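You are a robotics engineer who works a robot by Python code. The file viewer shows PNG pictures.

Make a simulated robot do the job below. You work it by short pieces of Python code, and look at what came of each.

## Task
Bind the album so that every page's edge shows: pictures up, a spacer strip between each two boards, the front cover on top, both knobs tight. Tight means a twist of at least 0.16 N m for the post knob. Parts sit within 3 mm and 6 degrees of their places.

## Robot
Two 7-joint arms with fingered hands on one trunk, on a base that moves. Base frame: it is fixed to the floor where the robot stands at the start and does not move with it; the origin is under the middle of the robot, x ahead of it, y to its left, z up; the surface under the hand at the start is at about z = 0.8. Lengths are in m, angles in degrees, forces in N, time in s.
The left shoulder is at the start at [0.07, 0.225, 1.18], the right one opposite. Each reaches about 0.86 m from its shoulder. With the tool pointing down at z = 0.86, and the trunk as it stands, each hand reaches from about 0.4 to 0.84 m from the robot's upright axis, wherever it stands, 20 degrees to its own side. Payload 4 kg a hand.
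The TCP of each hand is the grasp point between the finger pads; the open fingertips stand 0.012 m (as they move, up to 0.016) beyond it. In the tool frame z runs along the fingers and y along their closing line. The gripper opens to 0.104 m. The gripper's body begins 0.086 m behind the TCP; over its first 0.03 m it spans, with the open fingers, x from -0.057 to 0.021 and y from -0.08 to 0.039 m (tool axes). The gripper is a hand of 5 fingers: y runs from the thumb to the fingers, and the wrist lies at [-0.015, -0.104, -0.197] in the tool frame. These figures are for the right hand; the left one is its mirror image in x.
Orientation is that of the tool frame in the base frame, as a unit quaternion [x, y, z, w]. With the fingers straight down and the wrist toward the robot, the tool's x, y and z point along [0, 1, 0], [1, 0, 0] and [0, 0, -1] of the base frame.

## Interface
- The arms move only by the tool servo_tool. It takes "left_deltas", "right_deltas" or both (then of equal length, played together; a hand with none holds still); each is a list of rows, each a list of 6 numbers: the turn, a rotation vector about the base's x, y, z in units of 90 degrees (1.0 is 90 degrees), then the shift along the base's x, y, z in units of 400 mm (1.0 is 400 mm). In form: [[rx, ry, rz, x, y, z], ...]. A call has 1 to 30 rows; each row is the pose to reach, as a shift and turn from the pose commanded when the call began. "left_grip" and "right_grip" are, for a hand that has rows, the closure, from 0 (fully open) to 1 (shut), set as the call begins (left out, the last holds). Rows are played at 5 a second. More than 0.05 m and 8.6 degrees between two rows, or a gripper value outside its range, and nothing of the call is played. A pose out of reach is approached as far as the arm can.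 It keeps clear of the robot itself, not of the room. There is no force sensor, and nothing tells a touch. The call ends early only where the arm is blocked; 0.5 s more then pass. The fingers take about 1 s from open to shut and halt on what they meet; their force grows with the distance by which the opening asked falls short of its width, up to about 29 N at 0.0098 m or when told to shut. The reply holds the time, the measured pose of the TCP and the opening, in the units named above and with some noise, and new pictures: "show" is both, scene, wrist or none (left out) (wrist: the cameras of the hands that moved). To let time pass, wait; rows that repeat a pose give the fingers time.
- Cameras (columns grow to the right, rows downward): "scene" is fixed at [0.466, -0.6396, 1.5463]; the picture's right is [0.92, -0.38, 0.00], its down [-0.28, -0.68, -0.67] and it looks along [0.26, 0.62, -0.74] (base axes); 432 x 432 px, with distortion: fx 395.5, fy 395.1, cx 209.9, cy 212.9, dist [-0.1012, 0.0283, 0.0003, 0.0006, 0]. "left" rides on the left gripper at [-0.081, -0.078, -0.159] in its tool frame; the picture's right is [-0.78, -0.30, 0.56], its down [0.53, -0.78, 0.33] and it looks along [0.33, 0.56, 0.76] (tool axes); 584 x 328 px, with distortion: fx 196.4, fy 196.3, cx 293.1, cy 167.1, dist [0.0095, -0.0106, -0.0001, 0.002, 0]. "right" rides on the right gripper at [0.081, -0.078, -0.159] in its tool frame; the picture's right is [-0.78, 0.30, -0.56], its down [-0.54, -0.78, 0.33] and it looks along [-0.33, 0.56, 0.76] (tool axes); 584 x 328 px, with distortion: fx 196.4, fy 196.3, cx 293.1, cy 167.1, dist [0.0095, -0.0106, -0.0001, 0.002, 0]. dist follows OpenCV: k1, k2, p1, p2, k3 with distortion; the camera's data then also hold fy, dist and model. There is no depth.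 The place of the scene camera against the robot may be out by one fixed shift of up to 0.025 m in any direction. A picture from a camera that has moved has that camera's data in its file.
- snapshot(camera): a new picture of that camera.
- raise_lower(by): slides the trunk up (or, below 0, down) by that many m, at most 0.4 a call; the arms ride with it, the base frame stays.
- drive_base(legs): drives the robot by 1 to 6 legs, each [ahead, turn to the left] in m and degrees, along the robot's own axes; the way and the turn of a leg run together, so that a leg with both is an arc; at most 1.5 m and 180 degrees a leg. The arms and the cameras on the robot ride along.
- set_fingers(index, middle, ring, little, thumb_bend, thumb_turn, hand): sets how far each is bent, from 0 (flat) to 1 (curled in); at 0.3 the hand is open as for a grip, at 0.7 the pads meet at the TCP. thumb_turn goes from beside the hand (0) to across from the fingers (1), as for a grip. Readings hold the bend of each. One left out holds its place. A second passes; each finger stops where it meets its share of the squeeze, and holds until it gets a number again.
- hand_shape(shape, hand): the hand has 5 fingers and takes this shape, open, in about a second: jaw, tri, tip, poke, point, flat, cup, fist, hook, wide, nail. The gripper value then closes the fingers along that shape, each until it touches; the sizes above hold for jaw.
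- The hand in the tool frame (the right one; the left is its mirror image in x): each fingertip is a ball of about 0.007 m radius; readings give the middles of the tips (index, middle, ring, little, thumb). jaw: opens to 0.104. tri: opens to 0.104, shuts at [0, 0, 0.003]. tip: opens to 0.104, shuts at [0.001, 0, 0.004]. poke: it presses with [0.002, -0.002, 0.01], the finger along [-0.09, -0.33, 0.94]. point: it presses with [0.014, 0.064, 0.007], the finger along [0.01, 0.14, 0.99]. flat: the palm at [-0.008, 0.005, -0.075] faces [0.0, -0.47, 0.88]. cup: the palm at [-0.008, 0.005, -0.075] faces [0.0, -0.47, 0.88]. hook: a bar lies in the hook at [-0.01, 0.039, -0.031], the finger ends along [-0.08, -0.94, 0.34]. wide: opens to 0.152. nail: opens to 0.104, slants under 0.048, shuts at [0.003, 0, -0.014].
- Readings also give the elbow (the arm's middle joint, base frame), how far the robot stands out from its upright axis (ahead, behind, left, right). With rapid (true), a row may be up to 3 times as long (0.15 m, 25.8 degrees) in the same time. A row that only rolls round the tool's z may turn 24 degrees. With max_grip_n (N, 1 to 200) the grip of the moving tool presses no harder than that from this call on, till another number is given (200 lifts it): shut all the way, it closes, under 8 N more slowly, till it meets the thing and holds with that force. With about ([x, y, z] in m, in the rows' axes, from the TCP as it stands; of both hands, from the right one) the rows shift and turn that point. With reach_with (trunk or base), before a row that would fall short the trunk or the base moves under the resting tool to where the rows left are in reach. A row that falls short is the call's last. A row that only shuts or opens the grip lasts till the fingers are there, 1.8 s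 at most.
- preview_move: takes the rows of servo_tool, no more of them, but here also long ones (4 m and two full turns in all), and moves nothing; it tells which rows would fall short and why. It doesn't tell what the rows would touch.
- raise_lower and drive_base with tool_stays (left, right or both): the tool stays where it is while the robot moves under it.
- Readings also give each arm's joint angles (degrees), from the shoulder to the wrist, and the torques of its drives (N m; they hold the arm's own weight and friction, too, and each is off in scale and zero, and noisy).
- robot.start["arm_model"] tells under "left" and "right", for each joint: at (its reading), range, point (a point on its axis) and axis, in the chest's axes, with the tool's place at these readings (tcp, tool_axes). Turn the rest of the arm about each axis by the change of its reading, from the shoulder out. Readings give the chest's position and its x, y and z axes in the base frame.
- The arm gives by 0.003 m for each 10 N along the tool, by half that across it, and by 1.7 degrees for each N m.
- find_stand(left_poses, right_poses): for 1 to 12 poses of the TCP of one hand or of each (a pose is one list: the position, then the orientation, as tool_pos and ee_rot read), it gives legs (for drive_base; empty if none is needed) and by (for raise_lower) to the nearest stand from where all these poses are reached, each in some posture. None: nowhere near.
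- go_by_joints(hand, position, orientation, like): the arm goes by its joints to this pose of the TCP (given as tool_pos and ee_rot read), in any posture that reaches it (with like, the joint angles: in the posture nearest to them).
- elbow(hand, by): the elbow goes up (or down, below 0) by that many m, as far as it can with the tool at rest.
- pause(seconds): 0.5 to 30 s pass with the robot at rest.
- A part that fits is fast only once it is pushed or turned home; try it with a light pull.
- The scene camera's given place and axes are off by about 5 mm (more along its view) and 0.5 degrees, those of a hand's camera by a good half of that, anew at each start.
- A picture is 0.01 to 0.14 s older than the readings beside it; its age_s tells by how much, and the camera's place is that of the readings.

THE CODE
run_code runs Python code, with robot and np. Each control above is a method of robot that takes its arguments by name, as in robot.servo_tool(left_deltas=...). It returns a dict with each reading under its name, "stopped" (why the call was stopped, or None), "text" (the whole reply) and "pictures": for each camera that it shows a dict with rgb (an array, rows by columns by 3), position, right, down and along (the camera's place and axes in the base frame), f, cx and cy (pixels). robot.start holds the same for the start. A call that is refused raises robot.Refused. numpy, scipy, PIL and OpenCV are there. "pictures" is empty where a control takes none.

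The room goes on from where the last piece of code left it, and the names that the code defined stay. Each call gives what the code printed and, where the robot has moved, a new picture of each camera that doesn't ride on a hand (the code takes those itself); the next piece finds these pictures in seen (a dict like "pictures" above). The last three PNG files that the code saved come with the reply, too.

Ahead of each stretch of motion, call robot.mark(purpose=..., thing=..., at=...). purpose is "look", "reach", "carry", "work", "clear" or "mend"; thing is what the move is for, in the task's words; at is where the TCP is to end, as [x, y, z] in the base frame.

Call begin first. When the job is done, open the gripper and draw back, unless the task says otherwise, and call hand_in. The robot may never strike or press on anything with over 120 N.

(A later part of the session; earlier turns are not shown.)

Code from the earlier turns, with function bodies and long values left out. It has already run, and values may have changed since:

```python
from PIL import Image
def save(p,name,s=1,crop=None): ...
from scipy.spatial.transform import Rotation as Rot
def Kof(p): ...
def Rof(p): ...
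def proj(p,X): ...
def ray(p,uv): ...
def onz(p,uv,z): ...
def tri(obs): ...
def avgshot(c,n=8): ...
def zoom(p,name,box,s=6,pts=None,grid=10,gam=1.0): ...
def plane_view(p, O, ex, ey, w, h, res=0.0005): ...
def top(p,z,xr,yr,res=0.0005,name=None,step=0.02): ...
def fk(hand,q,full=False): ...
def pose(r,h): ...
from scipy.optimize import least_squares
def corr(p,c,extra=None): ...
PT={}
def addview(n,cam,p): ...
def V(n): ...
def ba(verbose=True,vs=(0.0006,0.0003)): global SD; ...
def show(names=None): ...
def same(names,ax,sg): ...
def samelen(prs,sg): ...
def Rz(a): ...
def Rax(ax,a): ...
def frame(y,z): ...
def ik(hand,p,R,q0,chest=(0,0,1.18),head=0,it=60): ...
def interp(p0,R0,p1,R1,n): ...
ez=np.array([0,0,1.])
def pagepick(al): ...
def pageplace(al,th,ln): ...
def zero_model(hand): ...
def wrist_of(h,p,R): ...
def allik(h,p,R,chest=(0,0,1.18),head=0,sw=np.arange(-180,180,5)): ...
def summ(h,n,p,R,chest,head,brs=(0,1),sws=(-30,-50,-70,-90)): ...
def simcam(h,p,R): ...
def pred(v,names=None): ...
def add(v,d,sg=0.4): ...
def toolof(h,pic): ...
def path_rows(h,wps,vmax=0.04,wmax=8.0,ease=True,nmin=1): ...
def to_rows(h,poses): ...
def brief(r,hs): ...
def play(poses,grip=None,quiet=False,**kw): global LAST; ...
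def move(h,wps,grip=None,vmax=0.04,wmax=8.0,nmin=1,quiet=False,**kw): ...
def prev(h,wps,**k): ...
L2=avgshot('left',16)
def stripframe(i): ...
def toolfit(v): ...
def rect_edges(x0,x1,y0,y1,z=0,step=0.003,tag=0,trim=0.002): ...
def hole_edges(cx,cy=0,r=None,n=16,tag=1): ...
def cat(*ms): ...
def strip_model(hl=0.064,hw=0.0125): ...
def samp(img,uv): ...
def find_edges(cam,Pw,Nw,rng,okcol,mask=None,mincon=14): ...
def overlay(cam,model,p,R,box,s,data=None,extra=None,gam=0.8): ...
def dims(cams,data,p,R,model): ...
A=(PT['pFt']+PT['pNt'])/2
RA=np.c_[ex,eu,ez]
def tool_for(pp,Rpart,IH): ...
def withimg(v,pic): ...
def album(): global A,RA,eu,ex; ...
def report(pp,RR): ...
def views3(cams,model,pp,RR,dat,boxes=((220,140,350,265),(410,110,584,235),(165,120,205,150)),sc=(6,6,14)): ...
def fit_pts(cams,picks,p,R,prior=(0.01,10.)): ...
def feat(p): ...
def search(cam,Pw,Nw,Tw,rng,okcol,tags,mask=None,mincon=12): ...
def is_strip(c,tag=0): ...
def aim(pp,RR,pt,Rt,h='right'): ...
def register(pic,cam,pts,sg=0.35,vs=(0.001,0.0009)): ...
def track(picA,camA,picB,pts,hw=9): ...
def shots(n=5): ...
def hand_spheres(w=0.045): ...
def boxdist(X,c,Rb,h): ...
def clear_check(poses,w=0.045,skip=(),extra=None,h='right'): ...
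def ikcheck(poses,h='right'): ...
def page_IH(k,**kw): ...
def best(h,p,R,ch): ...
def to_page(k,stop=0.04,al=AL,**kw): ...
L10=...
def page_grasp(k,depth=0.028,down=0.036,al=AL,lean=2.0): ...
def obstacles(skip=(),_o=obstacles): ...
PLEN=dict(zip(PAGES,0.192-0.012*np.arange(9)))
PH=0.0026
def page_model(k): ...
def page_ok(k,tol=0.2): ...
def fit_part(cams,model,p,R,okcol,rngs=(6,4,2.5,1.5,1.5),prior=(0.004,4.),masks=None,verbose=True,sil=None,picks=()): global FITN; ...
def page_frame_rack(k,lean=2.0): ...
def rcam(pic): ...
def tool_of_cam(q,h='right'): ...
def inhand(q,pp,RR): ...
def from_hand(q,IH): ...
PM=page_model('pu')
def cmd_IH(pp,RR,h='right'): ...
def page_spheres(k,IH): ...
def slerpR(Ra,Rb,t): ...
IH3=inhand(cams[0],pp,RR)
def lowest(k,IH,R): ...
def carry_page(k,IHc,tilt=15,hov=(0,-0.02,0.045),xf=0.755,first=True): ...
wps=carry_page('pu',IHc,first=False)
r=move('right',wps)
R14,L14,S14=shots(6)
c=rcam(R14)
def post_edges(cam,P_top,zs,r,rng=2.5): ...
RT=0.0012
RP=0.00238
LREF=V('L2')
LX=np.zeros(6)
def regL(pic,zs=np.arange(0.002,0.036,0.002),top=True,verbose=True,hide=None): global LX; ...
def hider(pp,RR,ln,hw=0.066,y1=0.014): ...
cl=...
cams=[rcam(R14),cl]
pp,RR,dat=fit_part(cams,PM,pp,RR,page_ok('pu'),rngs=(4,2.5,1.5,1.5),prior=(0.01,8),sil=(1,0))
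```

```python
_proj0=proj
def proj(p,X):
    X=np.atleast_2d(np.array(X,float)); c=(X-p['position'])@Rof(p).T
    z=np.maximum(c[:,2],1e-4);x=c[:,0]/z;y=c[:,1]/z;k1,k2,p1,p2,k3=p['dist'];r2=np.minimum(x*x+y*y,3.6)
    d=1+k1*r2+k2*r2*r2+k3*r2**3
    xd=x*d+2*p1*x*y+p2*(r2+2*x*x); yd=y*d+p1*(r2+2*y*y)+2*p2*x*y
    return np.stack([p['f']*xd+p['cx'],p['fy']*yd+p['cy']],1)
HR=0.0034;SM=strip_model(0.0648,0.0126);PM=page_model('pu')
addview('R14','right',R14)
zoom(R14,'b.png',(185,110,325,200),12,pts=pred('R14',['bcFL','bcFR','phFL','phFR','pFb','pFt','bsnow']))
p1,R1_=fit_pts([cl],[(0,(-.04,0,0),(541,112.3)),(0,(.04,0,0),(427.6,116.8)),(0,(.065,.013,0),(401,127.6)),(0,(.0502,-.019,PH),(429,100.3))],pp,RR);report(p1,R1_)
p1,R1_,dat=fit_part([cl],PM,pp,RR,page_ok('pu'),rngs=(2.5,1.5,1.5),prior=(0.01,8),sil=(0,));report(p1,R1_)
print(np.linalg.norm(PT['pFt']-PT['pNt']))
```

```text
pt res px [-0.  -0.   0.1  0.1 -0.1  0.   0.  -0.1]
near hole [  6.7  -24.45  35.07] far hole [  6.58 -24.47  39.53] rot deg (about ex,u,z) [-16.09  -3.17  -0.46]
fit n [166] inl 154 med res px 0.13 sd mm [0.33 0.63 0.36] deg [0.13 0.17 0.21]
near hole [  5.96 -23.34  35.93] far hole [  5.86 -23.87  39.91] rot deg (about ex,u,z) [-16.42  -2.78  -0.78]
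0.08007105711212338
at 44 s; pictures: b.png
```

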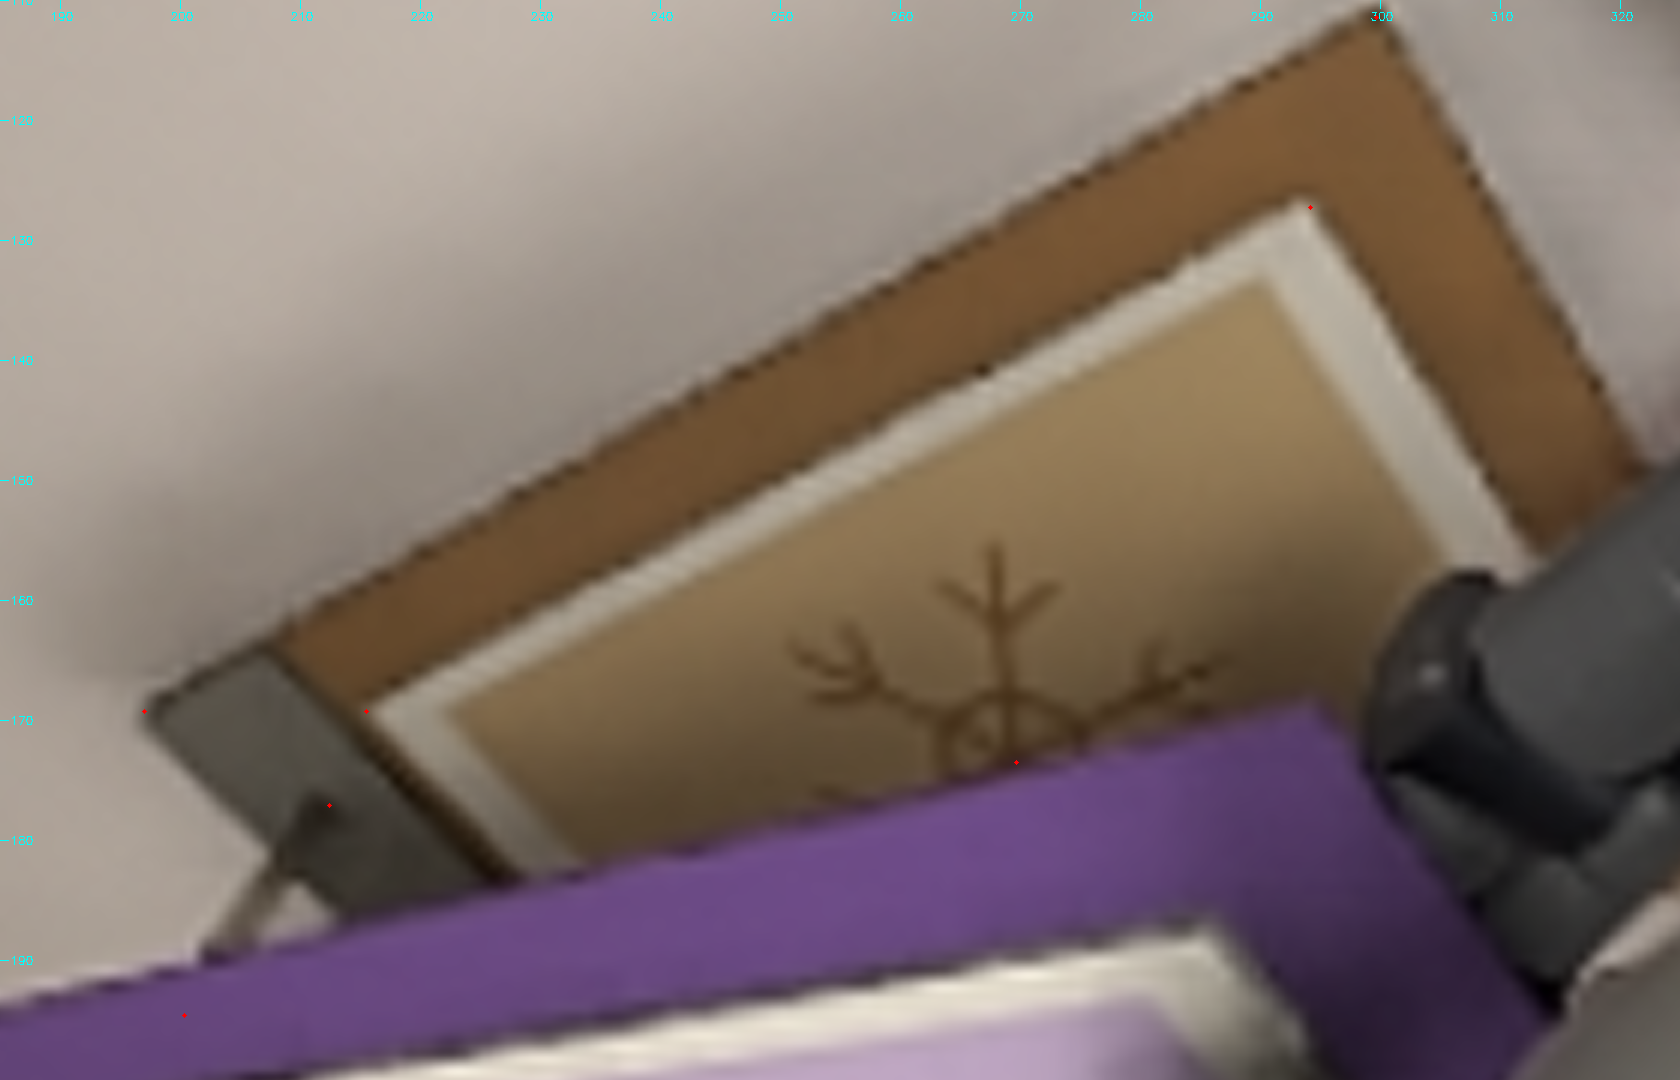

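```python
cr=register(R14,'right',[('phFR',(293.8,126.4)),('phFL',(215.3,168.7)),('bsnow',(269.2,172.6)),('bcFR',(299.8,109.8))])
cams=[cr,cl]
pp,RR,dat=fit_part(cams,PM,pp,RR,page_ok('pu'),rngs=(2.5,1.5,1.5),prior=(0.01,8),sil=(1,0));report(pp,RR)
p2,R2_,dat=fit_part([cr],PM,pp,RR,page_ok('pu'),rngs=(2.5,1.5,1.5),prior=(0.01,8),sil=(1,));report(p2,R2_)
IH4=inhand(cr,pp,RR)
tg=aim(pp,RR,A+[0,0,0.007],RA@Rax([1,0,0],-10)); clear_check([tg],w=0.005)
r=move('right',[tg],vmax=0.02,wmax=4)
R15,L15,S15=shots(6)
cl=regL(L15,hide=hider(A+[0,0,0.007],RA@Rax([1,0,0],-10),0.192),top=False)
p1,R1_,dat=fit_part([cl],PM,A+[0,0,0.007],RA@Rax([1,0,0],-10),page_ok('pu'),rngs=(8,6,4,2.5,1.5,1.5),prior=(0.01,8),sil=(0,));report(p1,R1_)
cams=[rcam(R15),cl]
pp,RR,dat=fit_part(cams,PM,p1,R1_,page_ok('pu'),rngs=(4,2.5,1.5,1.5),prior=(0.01,8),sil=(1,0));report(pp,RR)
views3(cams,PM,pp,RR,dat,boxes=((165,120,365,265),(394,90,584,245)),sc=(4,6))
```

```text
reg res [ 0.16 -0.12 -0.05 -0.19  0.28  0.13 -0.3   0.54] shift [0.25 1.24 0.39]
fit n [224, 161] inl 305 med res px 0.24 sd mm [0.13 0.11 0.07] deg [0.05 0.06 0.07]
near hole [  3.22 -21.12  37.44] far hole [  3.11 -22.24  41.42] rot deg (about ex,u,z) [-16.54  -2.72  -1.21]
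fit n [222] inl 177 med res px 0.25 sd mm [0.32 0.41 0.3 ] deg [0.11 0.11 0.12]
near hole [  2.58 -21.36  37.52] far hole [  2.47 -22.4   41.53] rot deg (about ex,u,z) [-16.38  -2.75  -1.15]
clear {'card': (0.03, 0)}
t 45.3 stopped=None
 right p=[0.7232 0.0947 0.881 ] dp=[ 0.4  0.4 -1.1] dR=[ 0.18 -0.01 -0.26] w=0.0002 q=[41.8, 24.7, -38.3, 85.5, 70.3, -80.1, 130.3] elbow=[0.4944, -0.2704, 0.9659]
regL n [14, 6] med 0.22 tips px [[545.51, 184.38], [432.84, 164.47]]
fit n [203] inl 178 med res px 0.14 sd mm [0.31 0.49 0.4 ] deg [0.1  0.15 0.08]
near hole [2.74 2.82 6.85] far hole [2.74 2.43 6.47] rot deg (about ex,u,z) [-10.15   0.3   -0.25]
fit n [216, 193] inl 340 med res px 0.23 sd mm [0.13 0.1  0.08] deg [0.04 0.06 0.06]
near hole [0.79 3.48 7.55] far hole [0.79 3.4  7.79] rot deg (about ex,u,z) [-9.91 -0.17 -0.08]
at 45 s; pictures: scene, a.png
```

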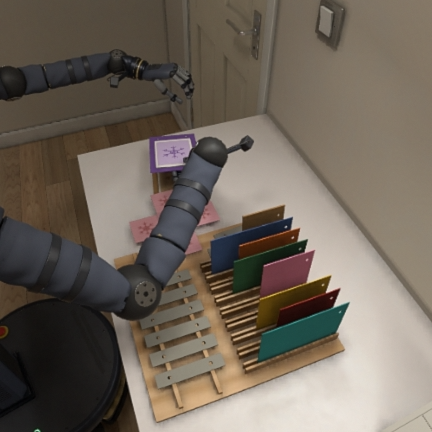

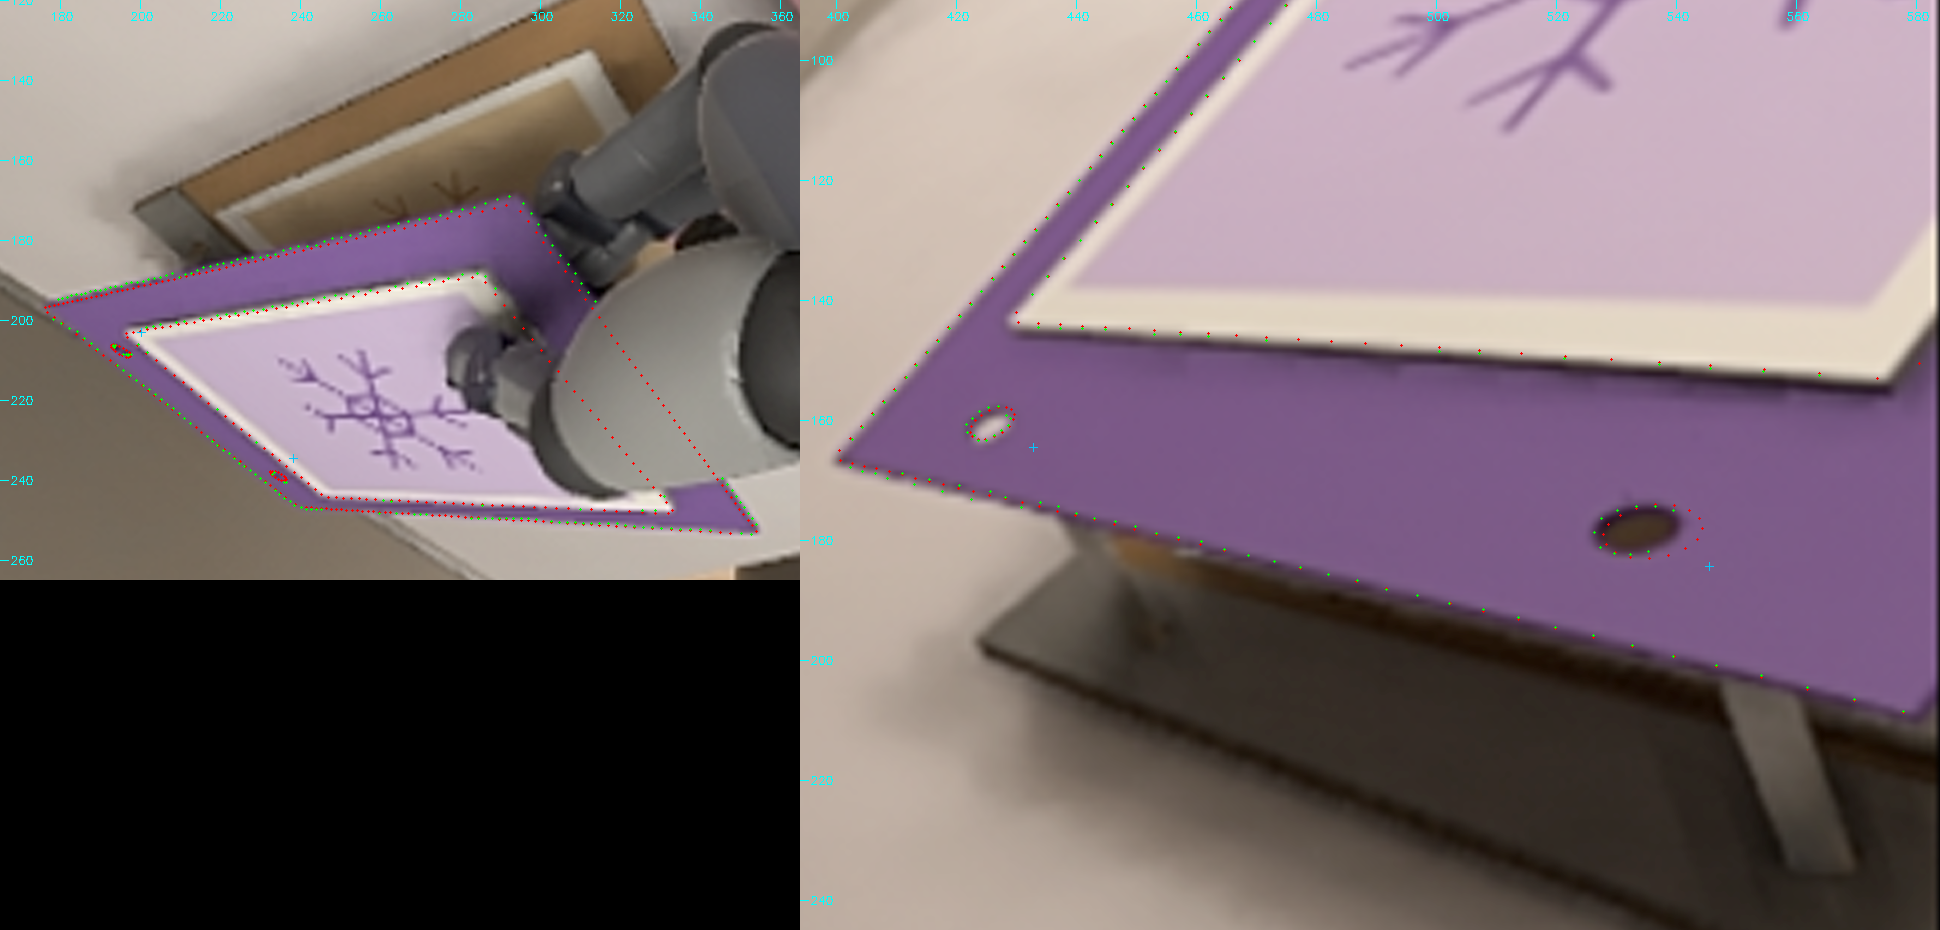

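```python
a=overlay(cl,PM,p1,R1_,(505,140,584,215),11,gam=0.6);b=overlay(cl,PM,pp,RR,(505,140,584,215),11,gam=0.6)
c_=overlay(cl,PM,p1,R1_,(392,130,471,185),11,gam=0.6);d_=overlay(cl,PM,pp,RR,(392,130,471,185),11,gam=0.6)
Image.fromarray(np.vstack([np.hstack([a,b]),np.hstack([c_,d_])])).save('a.png')
a=overlay(cams[0],PM,p1,R1_,(170,160,360,260),9);b=overlay(cams[0],PM,pp,RR,(170,160,360,260),9)
Image.fromarray(np.vstack([a,b])).save('b.png')
```

```text
at 45 s; pictures: a.png, b.png
```

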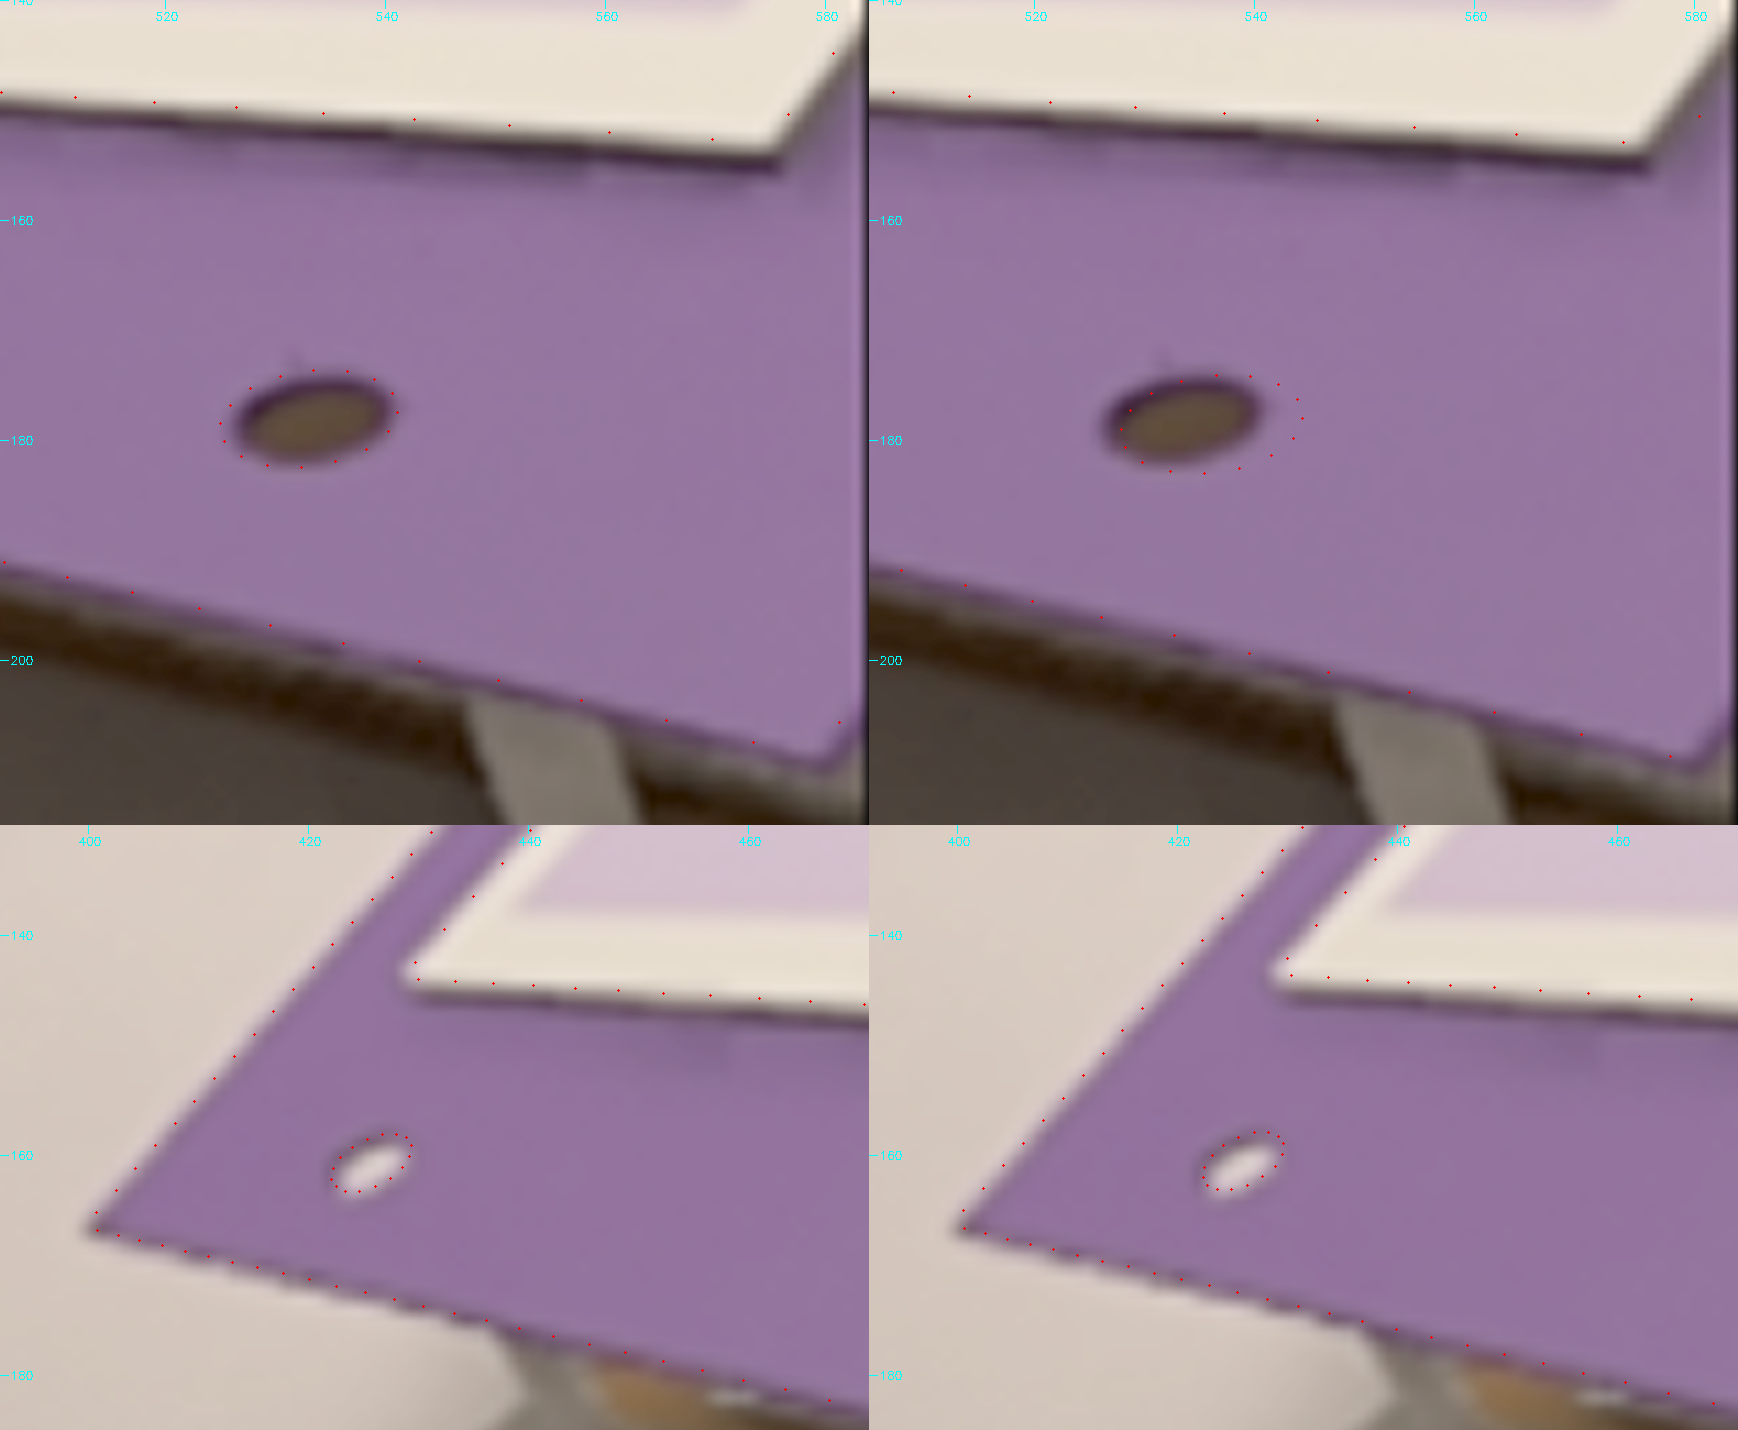

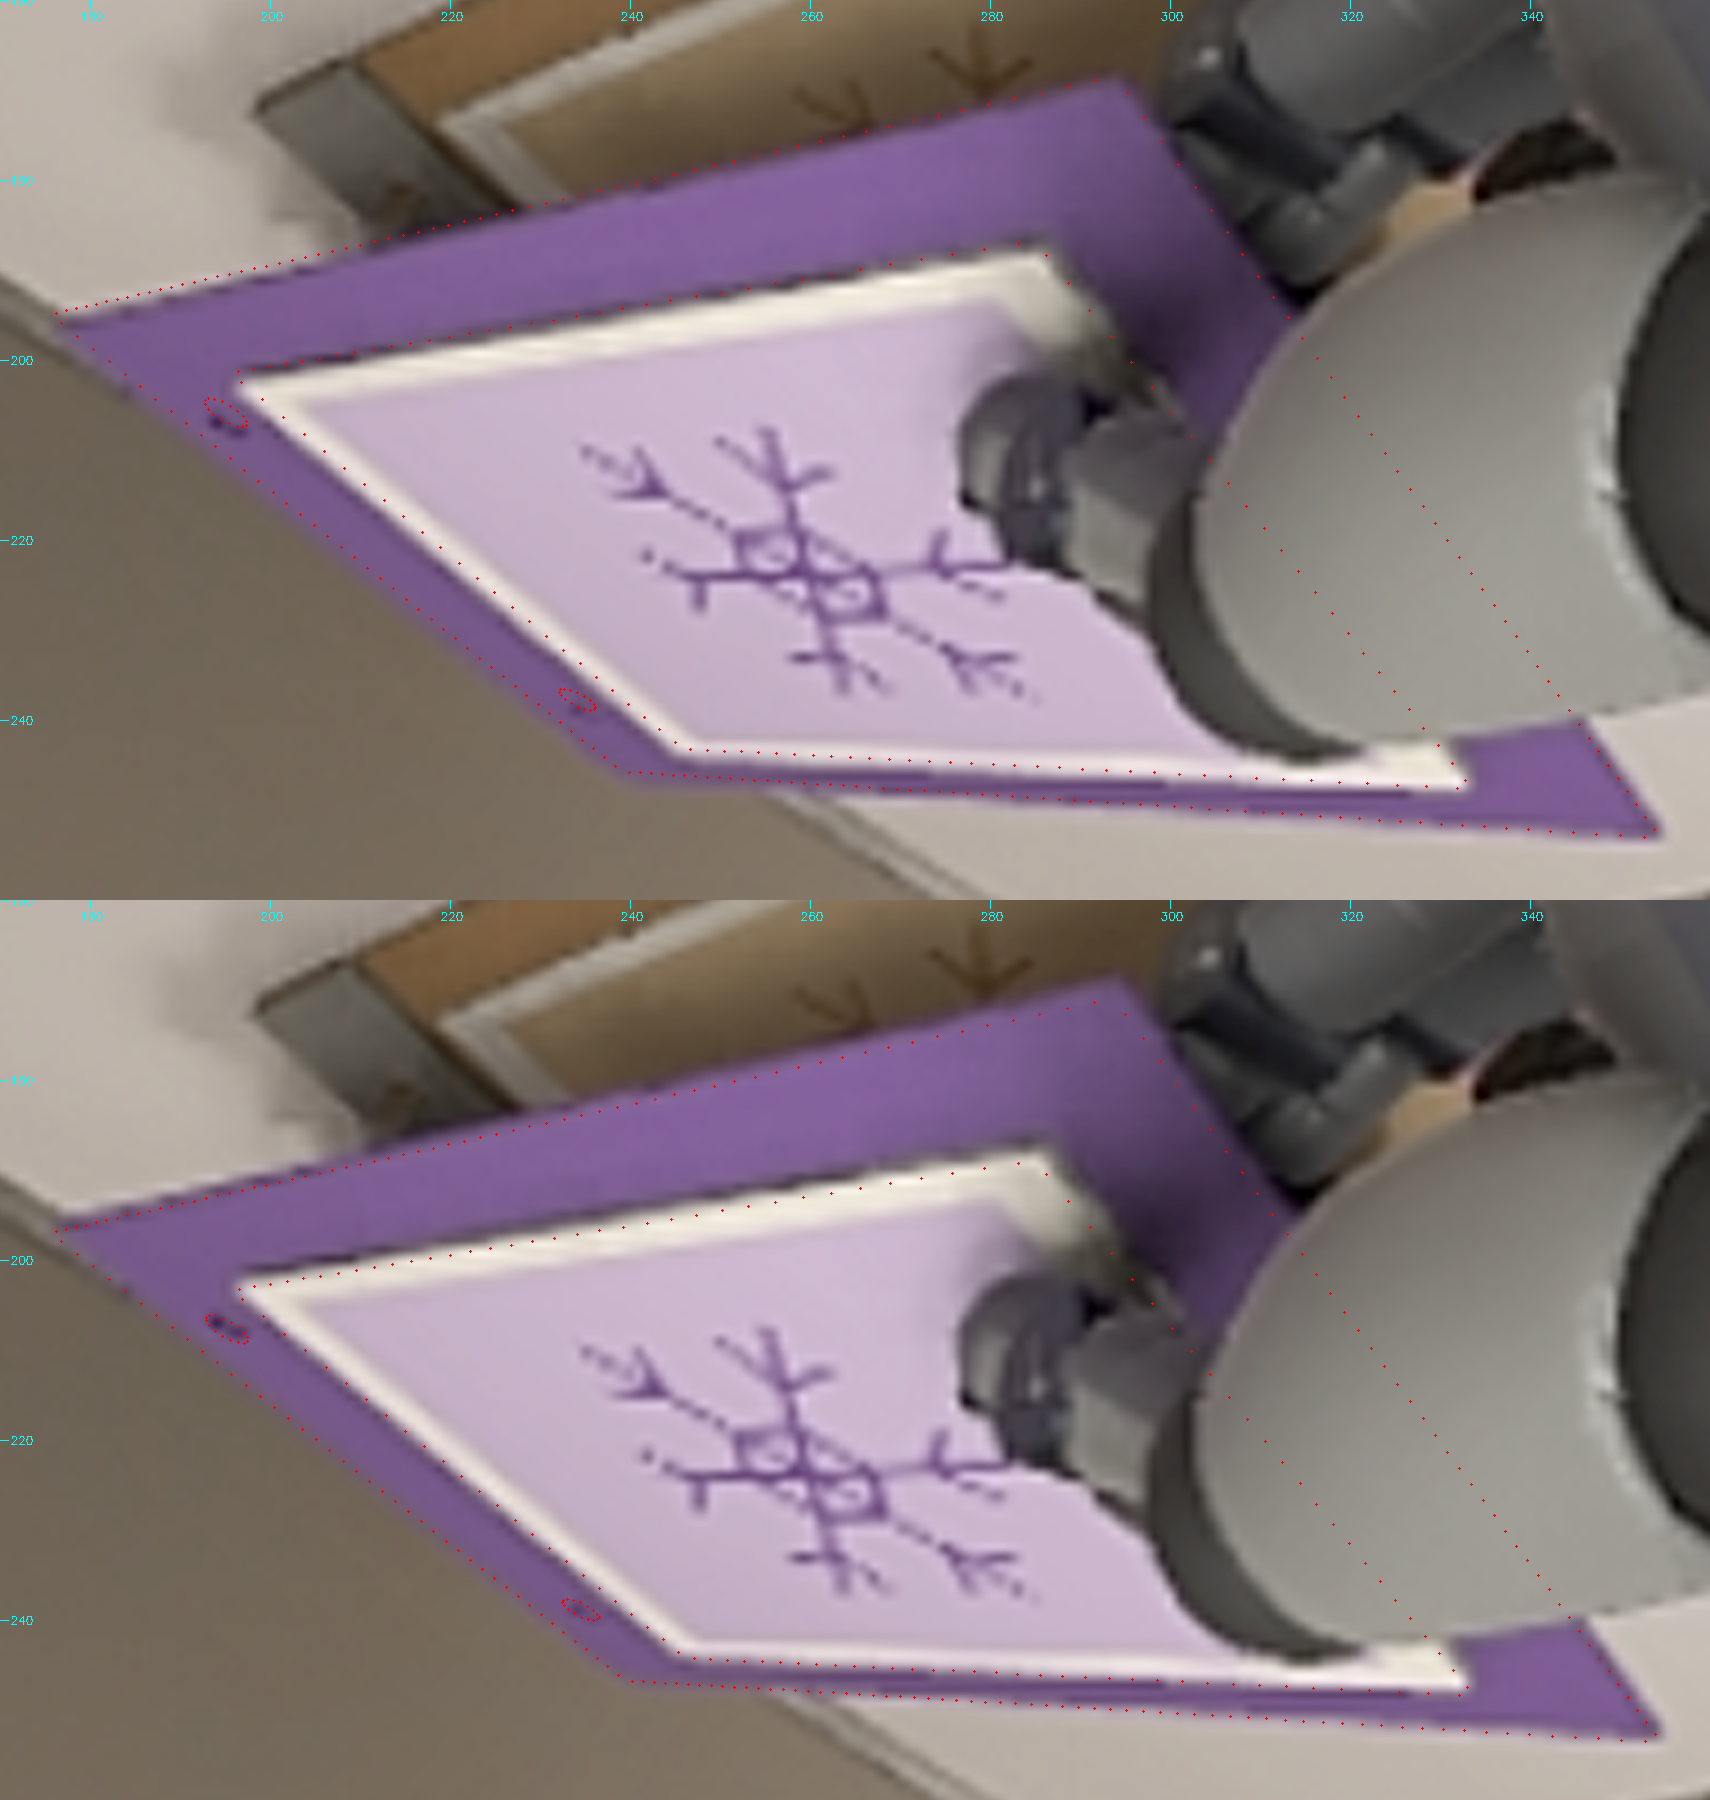

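```python
DIM=dict(hw=0.065,y1=0.013,phw=0.0502,py=-0.019,pend=0.0175,ph=0.0022,th=0.0016,hr=0.0032,dl=0.0)
def page_model(k,D=None):
    D=D or DIM; ln=PLEN[k]
    m=[rect_edges(-0.065,0.065,0.013-ln,0.013,step=0.003),hole_edges(-0.04,r=D['hr']),hole_edges(0.04,r=D['hr'])]
    P_,N_,t_=m[0]; P_[N_[:,0]!=0,0]=N_[N_[:,0]!=0,0]*D['hw']; P_[N_[:,1]>0,1]=D['y1']; P_[N_[:,1]<0,1]=0.013-ln-D['dl']
    if k!='cov':
        P_,N_,t_=rect_edges(-0.0502,0.0502,0.013-ln+0.0175,-0.019,z=D['ph'],step=0.004,tag=2)
        P_[N_[:,0]!=0,0]=N_[N_[:,0]!=0,0]*D['phw']; P_[N_[:,1]>0,1]=D['py']; P_[N_[:,1]<0,1]=0.013-ln+D['pend']; m.append((P_,N_,t_))
    return cat(*m)
def silpts(model,cam,p,R,sil,th):
    Pm,Nm,tags=model;Pm=Pm.copy();cl=(cam['position']-p)@R;facing=((cl-Pm)*Nm).sum(1)>0
    if cl[2]<0: Pm[~facing&(tags==0),2]-=th; Pm[tags==1,2]-=th
    elif sil: Pm[facing&(tags==0),2]-=th
    if sil==2: Pm[facing&(tags==2),2]=0
    return Pm
def calib(sets,k,keys):
    D0=dict(DIM); nd=len(keys); x=np.zeros(nd+12*len(sets)); ok_=page_ok(k)
    def un(x):
        D=dict(D0); D.update({kk:D0[kk]+x[i] for i,kk in enumerate(keys)}); out=[]
        for j,(cr,cl,p,R) in enumerate(sets):
            y=x[nd+12*j:nd+12*j+12]; out.append((corr(cr,y[6:12]),cl,p+y[:3],Rot.from_rotvec(y[3:6]).as_matrix()@R))
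        return D,out
    for rng in(3,2,1.5,1.5):
        D,SS=un(x);M=page_model(k,D);Tm=np.cross([0,0,1.],M[1]);data=[]
        for cr,cl,p,R in SS:
            data.append([search(c,p+silpts(M,c,p,R,s,D['th'])@R.T,M[1]@R.T,Tm@R.T,rng,ok_,M[2]) for c,s in((cr,1),(cl,0))])
        def f(x):
            D,SS=un(x);M=page_model(k,D);r=[]
            for (cr,cl,p,R),dd in zip(SS,data):
                for (c,s),(e,n,ok) in zip(((cr,1),(cl,0)),dd):
                    r.append(((proj(c,p+silpts(M,c,p,R,s,D['th'])[ok]@R.T)-e[ok])*n[ok]).sum(1)/np.where(M[2][ok]==1,0.3,0.5))
            r.append(x[:nd]/0.0005)
            for j in range(len(sets)): y=x[nd+12*j:nd+12*j+12]; r+=[y[6:9]/0.0012,y[9:12]/0.001]
            return np.concatenate(r)
        s=least_squares(f,x,x_scale=0.001,loss='cauchy');x=s.x
    D,SS=un(x);print({k_:round(v*1000,2) for k_,v in D.items()},'med',np.median(np.abs(s.fun))*0.5)
    for j,(cr,cl,p,R) in enumerate(SS): report(p,R);print('  rcam',np.degrees(x[nd+12*j+6:nd+12*j+9]).round(2),(x[nd+12*j+9:nd+12*j+12]*1000).round(2),(RA.T@(cr['position']-sets[j][0]['position'])*1000).round(2))
    return D,SS
cl15=cl; cl14=dict(cl);cl14['rgb']=L14['rgb']
D_,SS=calib([(rcam(R14),cl14)+from_hand(cr,IH4),(rcam(R15),cl15,p1,R1_)],'pu',list(DIM))
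```

```text
{'hw': np.float64(63.66), 'y1': np.float64(12.76), 'phw': np.float64(53.41), 'py': np.float64(-21.13), 'pend': np.float64(13.08), 'ph': np.float64(-0.49), 'th': np.float64(11.17), 'hr': np.float64(3.21), 'dl': np.float64(-0.67)} med 0.13318577912103347
near hole [  3.78 -20.17  38.05] far hole [  3.69 -21.25  41.66] rot deg (about ex,u,z) [-16.6   -2.46  -1.15]
  rcam [-0.01 -0.31 -0.01] [  0.29  -4.01 -12.86] [ 8.57 -6.33  8.25]
near hole [1.63 3.95 8.01] far hole [1.63 3.87 7.8 ] rot deg (about ex,u,z) [-10.01   0.16  -0.04]
  rcam [-0.01 -0.31 -0.  ] [  0.66  -5.89 -14.18] [10.81 -8.57  6.77]
at 45 s; pictures: none, as the robot has not moved
```

```python
def rob(r,c=1.0): return np.sign(r)*c*np.sqrt(np.log1p((r/c)**2))
def calib(sets,k,keys,sp=0.0004):
    D0=dict(DIM); nd=len(keys); x=np.zeros(nd+12*len(sets)); ok_=page_ok(k)
    def un(x):
        D=dict(D0); D.update({kk:D0[kk]+x[i] for i,kk in enumerate(keys)}); out=[]
        for j,(cr,cl,p,R) in enumerate(sets):
            y=x[nd+12*j:nd+12*j+12]; out.append((corr(cr,y[6:12]),cl,p+y[:3],Rot.from_rotvec(y[3:6]).as_matrix()@R))
        return D,out
    for rng in(3,2,1.5,1.5):
        D,SS=un(x);M=page_model(k,D);Tm=np.cross([0,0,1.],M[1]);data=[]
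        for cr,cl,p,R in SS:
            data.append([search(c,p+silpts(M,c,p,R,s,D['th'])@R.T,M[1]@R.T,Tm@R.T,rng,ok_,M[2]) for c,s in((cr,1),(cl,0))])
        def f(x,raw=False):
            D,SS=un(x);M=page_model(k,D);r=[]
            for (cr,cl,p,R),dd in zip(SS,data):
                for (c,s),(e,n,ok) in zip(((cr,1),(cl,0)),dd):
                    q=((proj(c,p+silpts(M,c,p,R,s,D['th'])[ok]@R.T)-e[ok])*n[ok]).sum(1)
                    if raw:
                        G={}
                        for a,t,N,P_ in zip(q,M[2][ok],M[1][ok],M[0][ok]): G.setdefault('h%d'%np.sign(P_[0]) if t==1 else 'bp'[int(t>0)]+('+X' if N[0]>0 else '-X' if N[0]<0 else '+Y' if N[1]>0 else '-Y'),[]).append(a)
                        print('  ','R' if s else 'L',{g:(round(float(np.median(v)),2),round(float(np.std(v)),2),len(v)) for g,v in G.items()})
                    r.append(rob(q/np.where(M[2][ok]==1,0.4,0.9),0.8))
            r.append(x[:nd]/sp)
            for j in range(len(sets)): y=x[nd+12*j:nd+12*j+12]; r+=[y[6:9]/0.0012,y[9:12]/0.001]
            return np.concatenate(r)
        s=least_squares(f,x,x_scale=0.001);x=s.x
    D,SS=un(x);print({k_:round(float(v)*1000,2) for k_,v in D.items()});f(x,True)
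    for j,(cr,cl,p,R) in enumerate(SS): report(p,R);print('  rcam',np.degrees(x[nd+12*j+6:nd+12*j+9]).round(2),(RA.T@(cr['position']-sets[j][0]['position'])*1000).round(2))
    return D,SS
D_,SS=calib([(rcam(R14),cl14)+from_hand(cr,IH4),(rcam(R15),cl15,p1,R1_)],'pu',list(DIM))
M=page_model('pu',D_)
a=overlay(SS[1][0],M,*SS[1][2:],(170,160,360,260),9);b=overlay(cl15,M,*SS[1][2:],(394,120,584,220),9)
Image.fromarray(np.vstack([a,b])).save('b.png')
```

```text
{'hw': 64.58, 'y1': 12.93, 'phw': 50.35, 'py': -18.84, 'pend': 17.23, 'ph': 2.33, 'th': 1.64, 'hr': 3.26, 'dl': 0.05}
   R {'b-Y': (-0.13, 0.32, 19), 'b+X': (-0.01, 0.45, 63), 'b+Y': (-0.07, 0.13, 40), 'b-X': (-0.01, 0.22, 45), 'h-1': (-0.62, 0.48, 4), 'h1': (-0.79, 0.53, 8), 'p-Y': (-0.26, 0.18, 4), 'p+X': (-0.08, 0.15, 27), 'p+Y': (-0.19, 0.1, 4), 'p-X': (-0.23, 0.25, 8)}
   L {'b+X': (0.0, 0.08, 52), 'b+Y': (-0.04, 0.36, 41), 'h-1': (0.1, 0.45, 16), 'h1': (0.33, 0.56, 16), 'p+X': (-0.07, 0.07, 27), 'p+Y': (-0.13, 0.12, 12)}
   R {'b-Y': (-0.01, 0.22, 19), 'b+X': (-0.03, 0.36, 62), 'b+Y': (-0.02, 0.22, 38), 'b-X': (0.1, 0.26, 44), 'h-1': (-0.71, 0.71, 5), 'h1': (-0.22, 0.24, 8), 'p-Y': (-0.19, 0.58, 5), 'p+X': (0.01, 0.13, 27), 'p+Y': (-0.13, 0.11, 4), 'p-X': (-0.2, 0.28, 7)}
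   L {'b-Y': (-0.18, 0.21, 12), 'b+X': (0.09, 0.22, 62), 'b+Y': (0.02, 0.49, 42), 'h-1': (-0.26, 0.29, 16), 'h1': (0.17, 0.53, 16), 'p-Y': (-0.01, 0.11, 7), 'p+X': (0.04, 0.05, 34), 'p+Y': (0.04, 0.12, 12), 'p-X': (1.09, 0.0, 1)}
near hole [  4.76 -21.62  37.1 ] far hole [  4.67 -22.6   40.75] rot deg (about ex,u,z) [-16.53  -2.49  -1.07]
  rcam [-0.02 -0.   -0.  ] [-0.09  0.82 -0.51]
near hole [1.9  3.4  7.51] far hole [1.9  3.26 7.31] rot deg (about ex,u,z) [-9.95  0.15 -0.09]
  rcam [-0.02 -0.01 -0.03] [ 0.69  0.15 -0.16]
at 45 s; pictures: b.png
```

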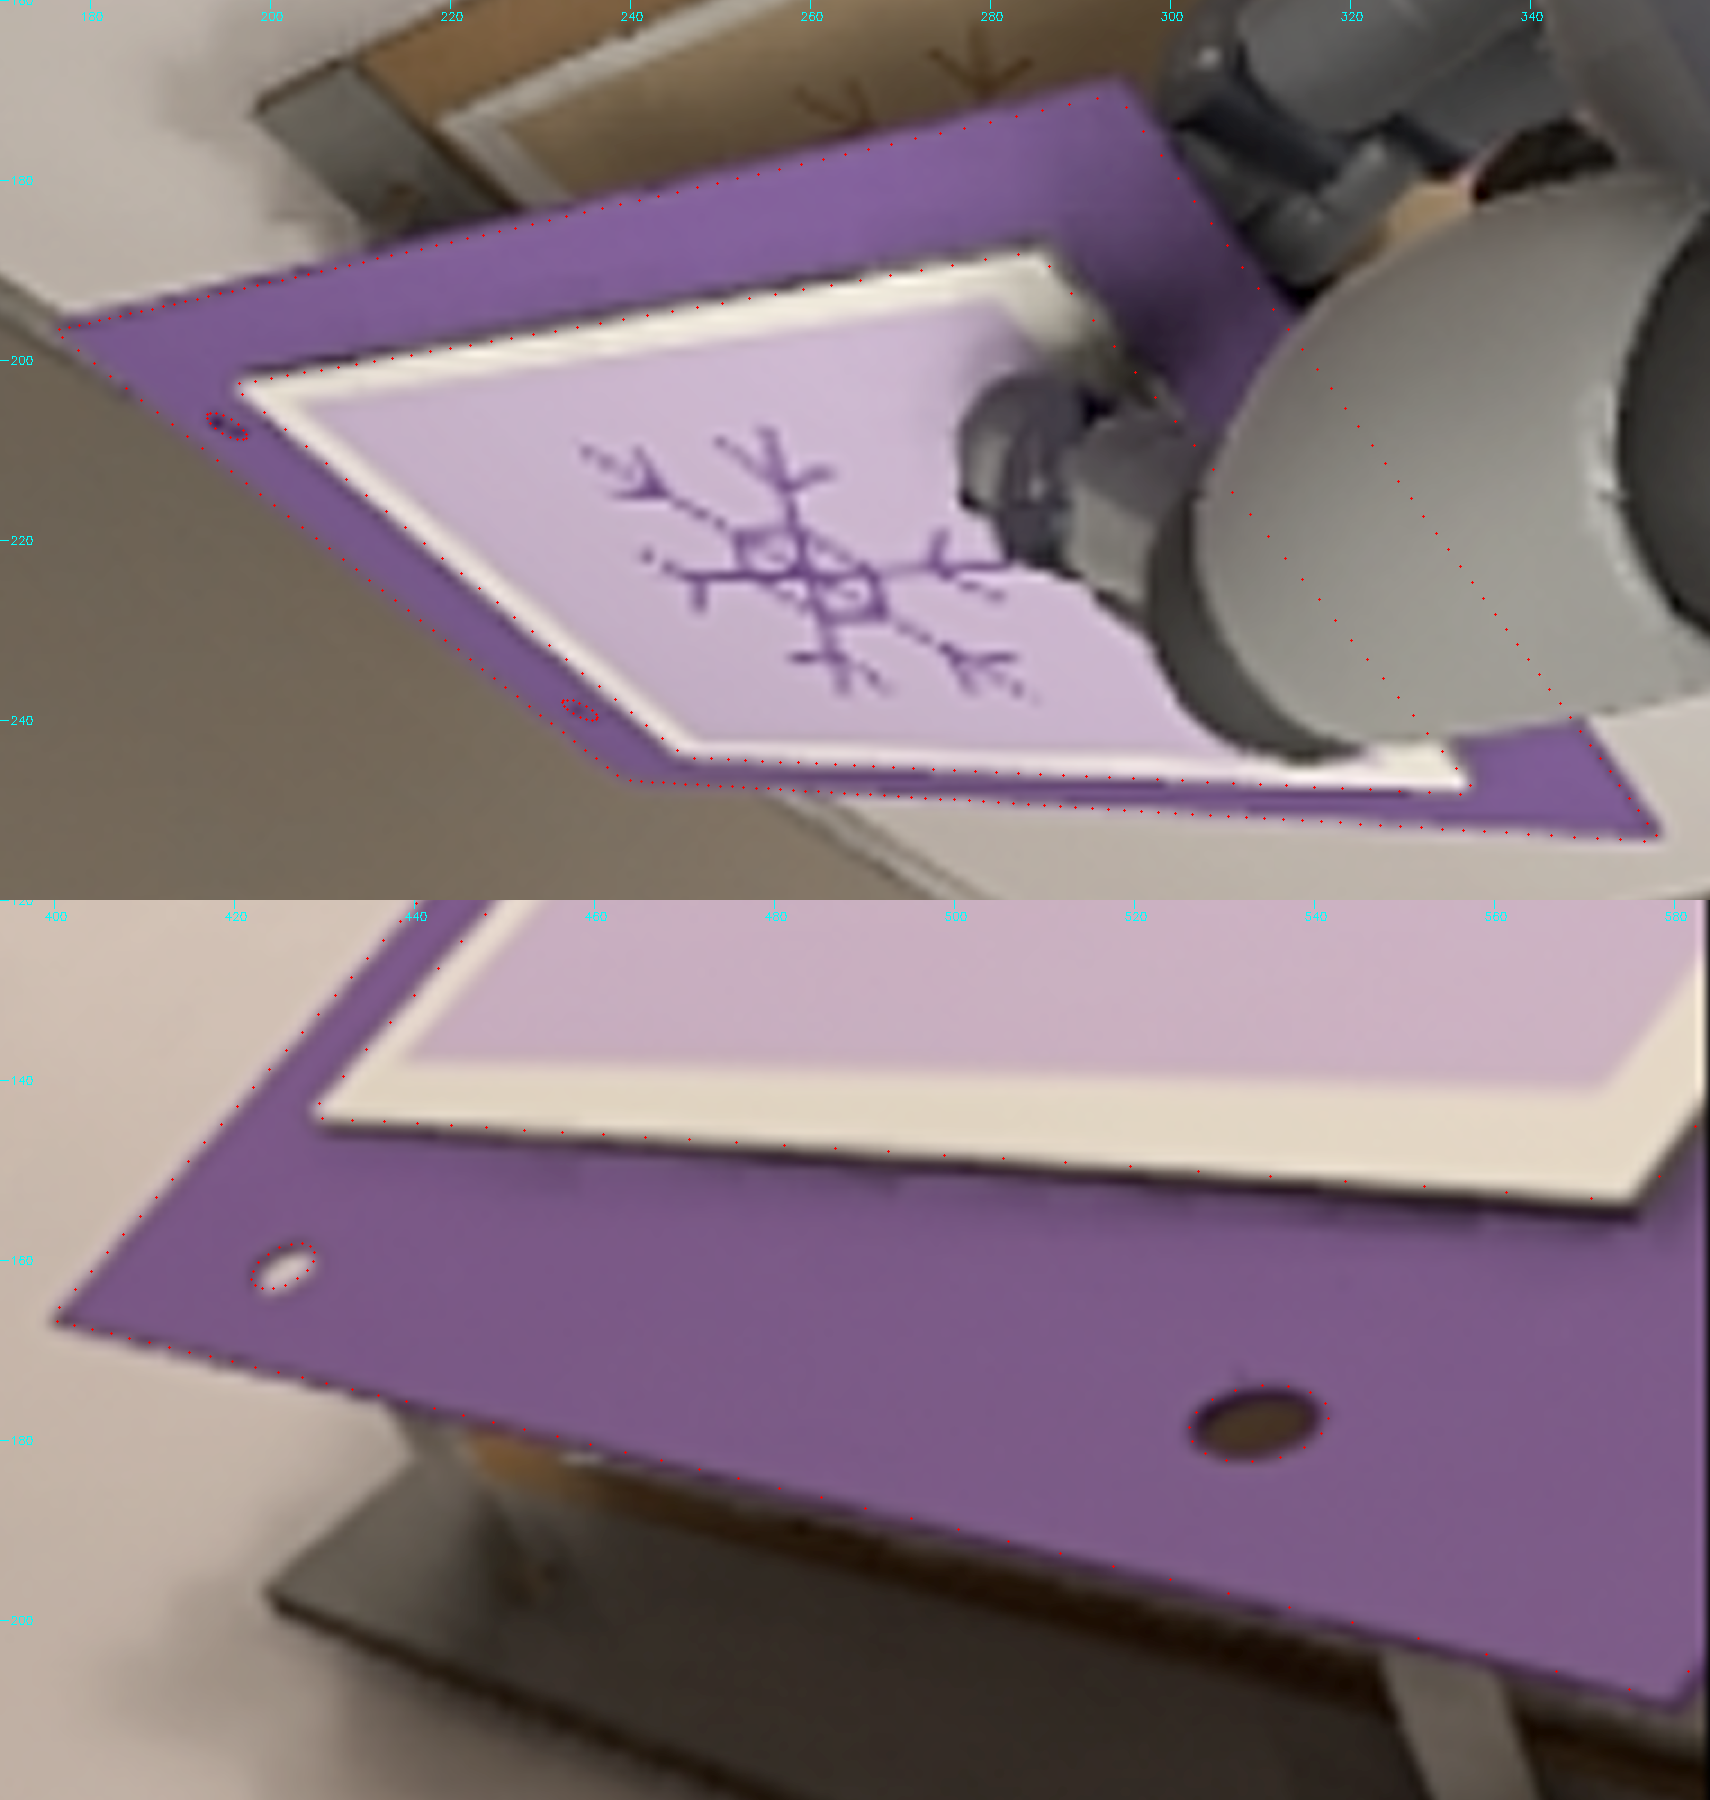

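```python
DIM.update({k:float(v) for k,v in D_.items()})
def fit2(cams,model,p,R,okcol,rngs=(6,4,2.5,1.5,1.5),prior=(0.008,8.),th=0.0016,flo=(0.0012,0.0009),sil=(1,0,1),picks=(),verbose=True,mask=None):
    """cams: right (its place floats), left, scene"""
    Pm0,Nm,tags=model;Tm=np.cross([0,0,1.],Nm);x=np.zeros(12);p0,R0=np.array(p,float),R
    def un(x): return [corr(cams[0],x[6:12])]+list(cams[1:]),p0+x[:3],Rot.from_rotvec(x[3:6]).as_matrix()@R0
    for rng in rngs:
        C,p,R=un(x);data=[];Ps=[];sg=[]
        for j,c in enumerate(C):
            sc=c['f']>300;Pm=silpts(model,c,p,R,sil[j],th)
            e,n,ok=search(c,p+Pm@R.T,Nm@R.T,Tm@R.T,min(rng,2.5) if sc else rng,okcol,tags)
            if sc: ok&=tags!=1
            if j==0 and len(Pm0)>250: ok&=tags!=1
            if ((c['position']-p)@R)[2]<0: ok&=tags!=2
            if mask is not None: ok&=~mask(j,c,p+Pm@R.T)
            data.append((c,e[ok],n[ok],ok));Ps.append(Pm[ok]);sg.append(np.where(tags[ok]==1,0.35,2.0 if sc else 0.9))
        def f(x,raw=False):
            C,p,R=un(x);r=[((proj(c,p+Pm@R.T)-d[1])*d[2]).sum(1) if len(Pm) else np.zeros(0) for c,d,Pm in zip(C,data,Ps)]
            if raw: return r
            r=[rob(q/max(0.7,rng/2.5))*max(0.7,rng/2.5)/s for q,s in zip(r,sg)]
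            r+=[(proj(C[j],p+R@np.array(m,float))[0]-uv)/0.3 for j,m,uv in picks]
            return np.concatenate(r+[x[:3]/prior[0],x[3:6]/np.radians(prior[1]),x[6:9]/flo[0],x[9:12]/flo[1]])
        s=least_squares(f,x,x_scale=0.001);x=s.x
    C,p,R=un(x);raw=f(x,True);sd=np.sqrt(np.diag(np.linalg.pinv(s.jac.T@s.jac)))
    global FITN,FITC,FITSD; FITN=[int((np.abs(q)<0.6).sum()) for q in raw];FITC=C;FITSD=sd
    if verbose: print('fit n',[len(q) for q in raw],'inl',FITN,'sd mm',(sd[:3]*1000).round(2),'deg',np.degrees(sd[3:6]).round(2),'rcam',(x[9:12]*1000).round(1))
    return p,R,[(c,)+d[1:] for c,d in zip(C,data)]
def meas_page(k,pg,Rg,reg='below',rngs=(8,6,4,2.5,1.5,1.5),n=5,box=(394,110,584,245),zs=None):
    global cams,dat,PM,Rpic,Lpic
    Rpic=avgshot('right',n);Lpic=avgshot('left',n);PM=page_model(k)
    zs=np.arange(0.002,max(0.004,A[2]-STACK-0.004),0.002)
    if reg=='all': cl=regL(Lpic,zs)
    elif reg=='below': cl=regL(Lpic,zs,hide=hider(pg,Rg,PLEN[k]),top=False)
    else: cl=corr(dict(LREF,rgb=Lpic['rgb']),LX)
    pp,RR,dat=fit2([rcam(Rpic),cl],PM,pg,Rg,page_ok(k),rngs=rngs,th=DIM['th']);cams=FITC;report(pp,RR)
    views3(cams,PM,pp,RR,dat,boxes=((185,125,365,280),box),sc=(4,6))
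    return pp,RR
STACK=0.8045
pp,RR=SS[1][2:]
Rt=RA@Rax([1,0,0],-10)
r=move('right',[aim(pp,RR,A+[0,0,0.0033],Rt)],nmin=2)
pp,RR=meas_page('pu',A+[0,0,0.0033],Rt)
```

```text
t 46.2 stopped=None
 right p=[0.7194 0.0911 0.8772] dp=[-1.  -0.4 -1. ] dR=[0.1  0.08 0.05] w=0.0002 q=[41.2, 25.3, -38.2, 86.0, 70.7, -80.2, 129.8] elbow=[0.4912, -0.2764, 0.9617]
regL n [14, 9] med 0.24 tips px [[545.86, 184.2], [433.06, 164.34]]
fit n [185, 196] inl [160, 184] sd mm [0.18 0.34 0.3 ] deg [0.08 0.11 0.07] rcam [-1.1 -0.1  0.5]
near hole [ 0.06 -1.54 -0.03] far hole [ 0.02 -1.96  2.46] rot deg (about ex,u,z) [-11.2   -1.75  -0.47]
at 46 s; pictures: scene, a.png
```

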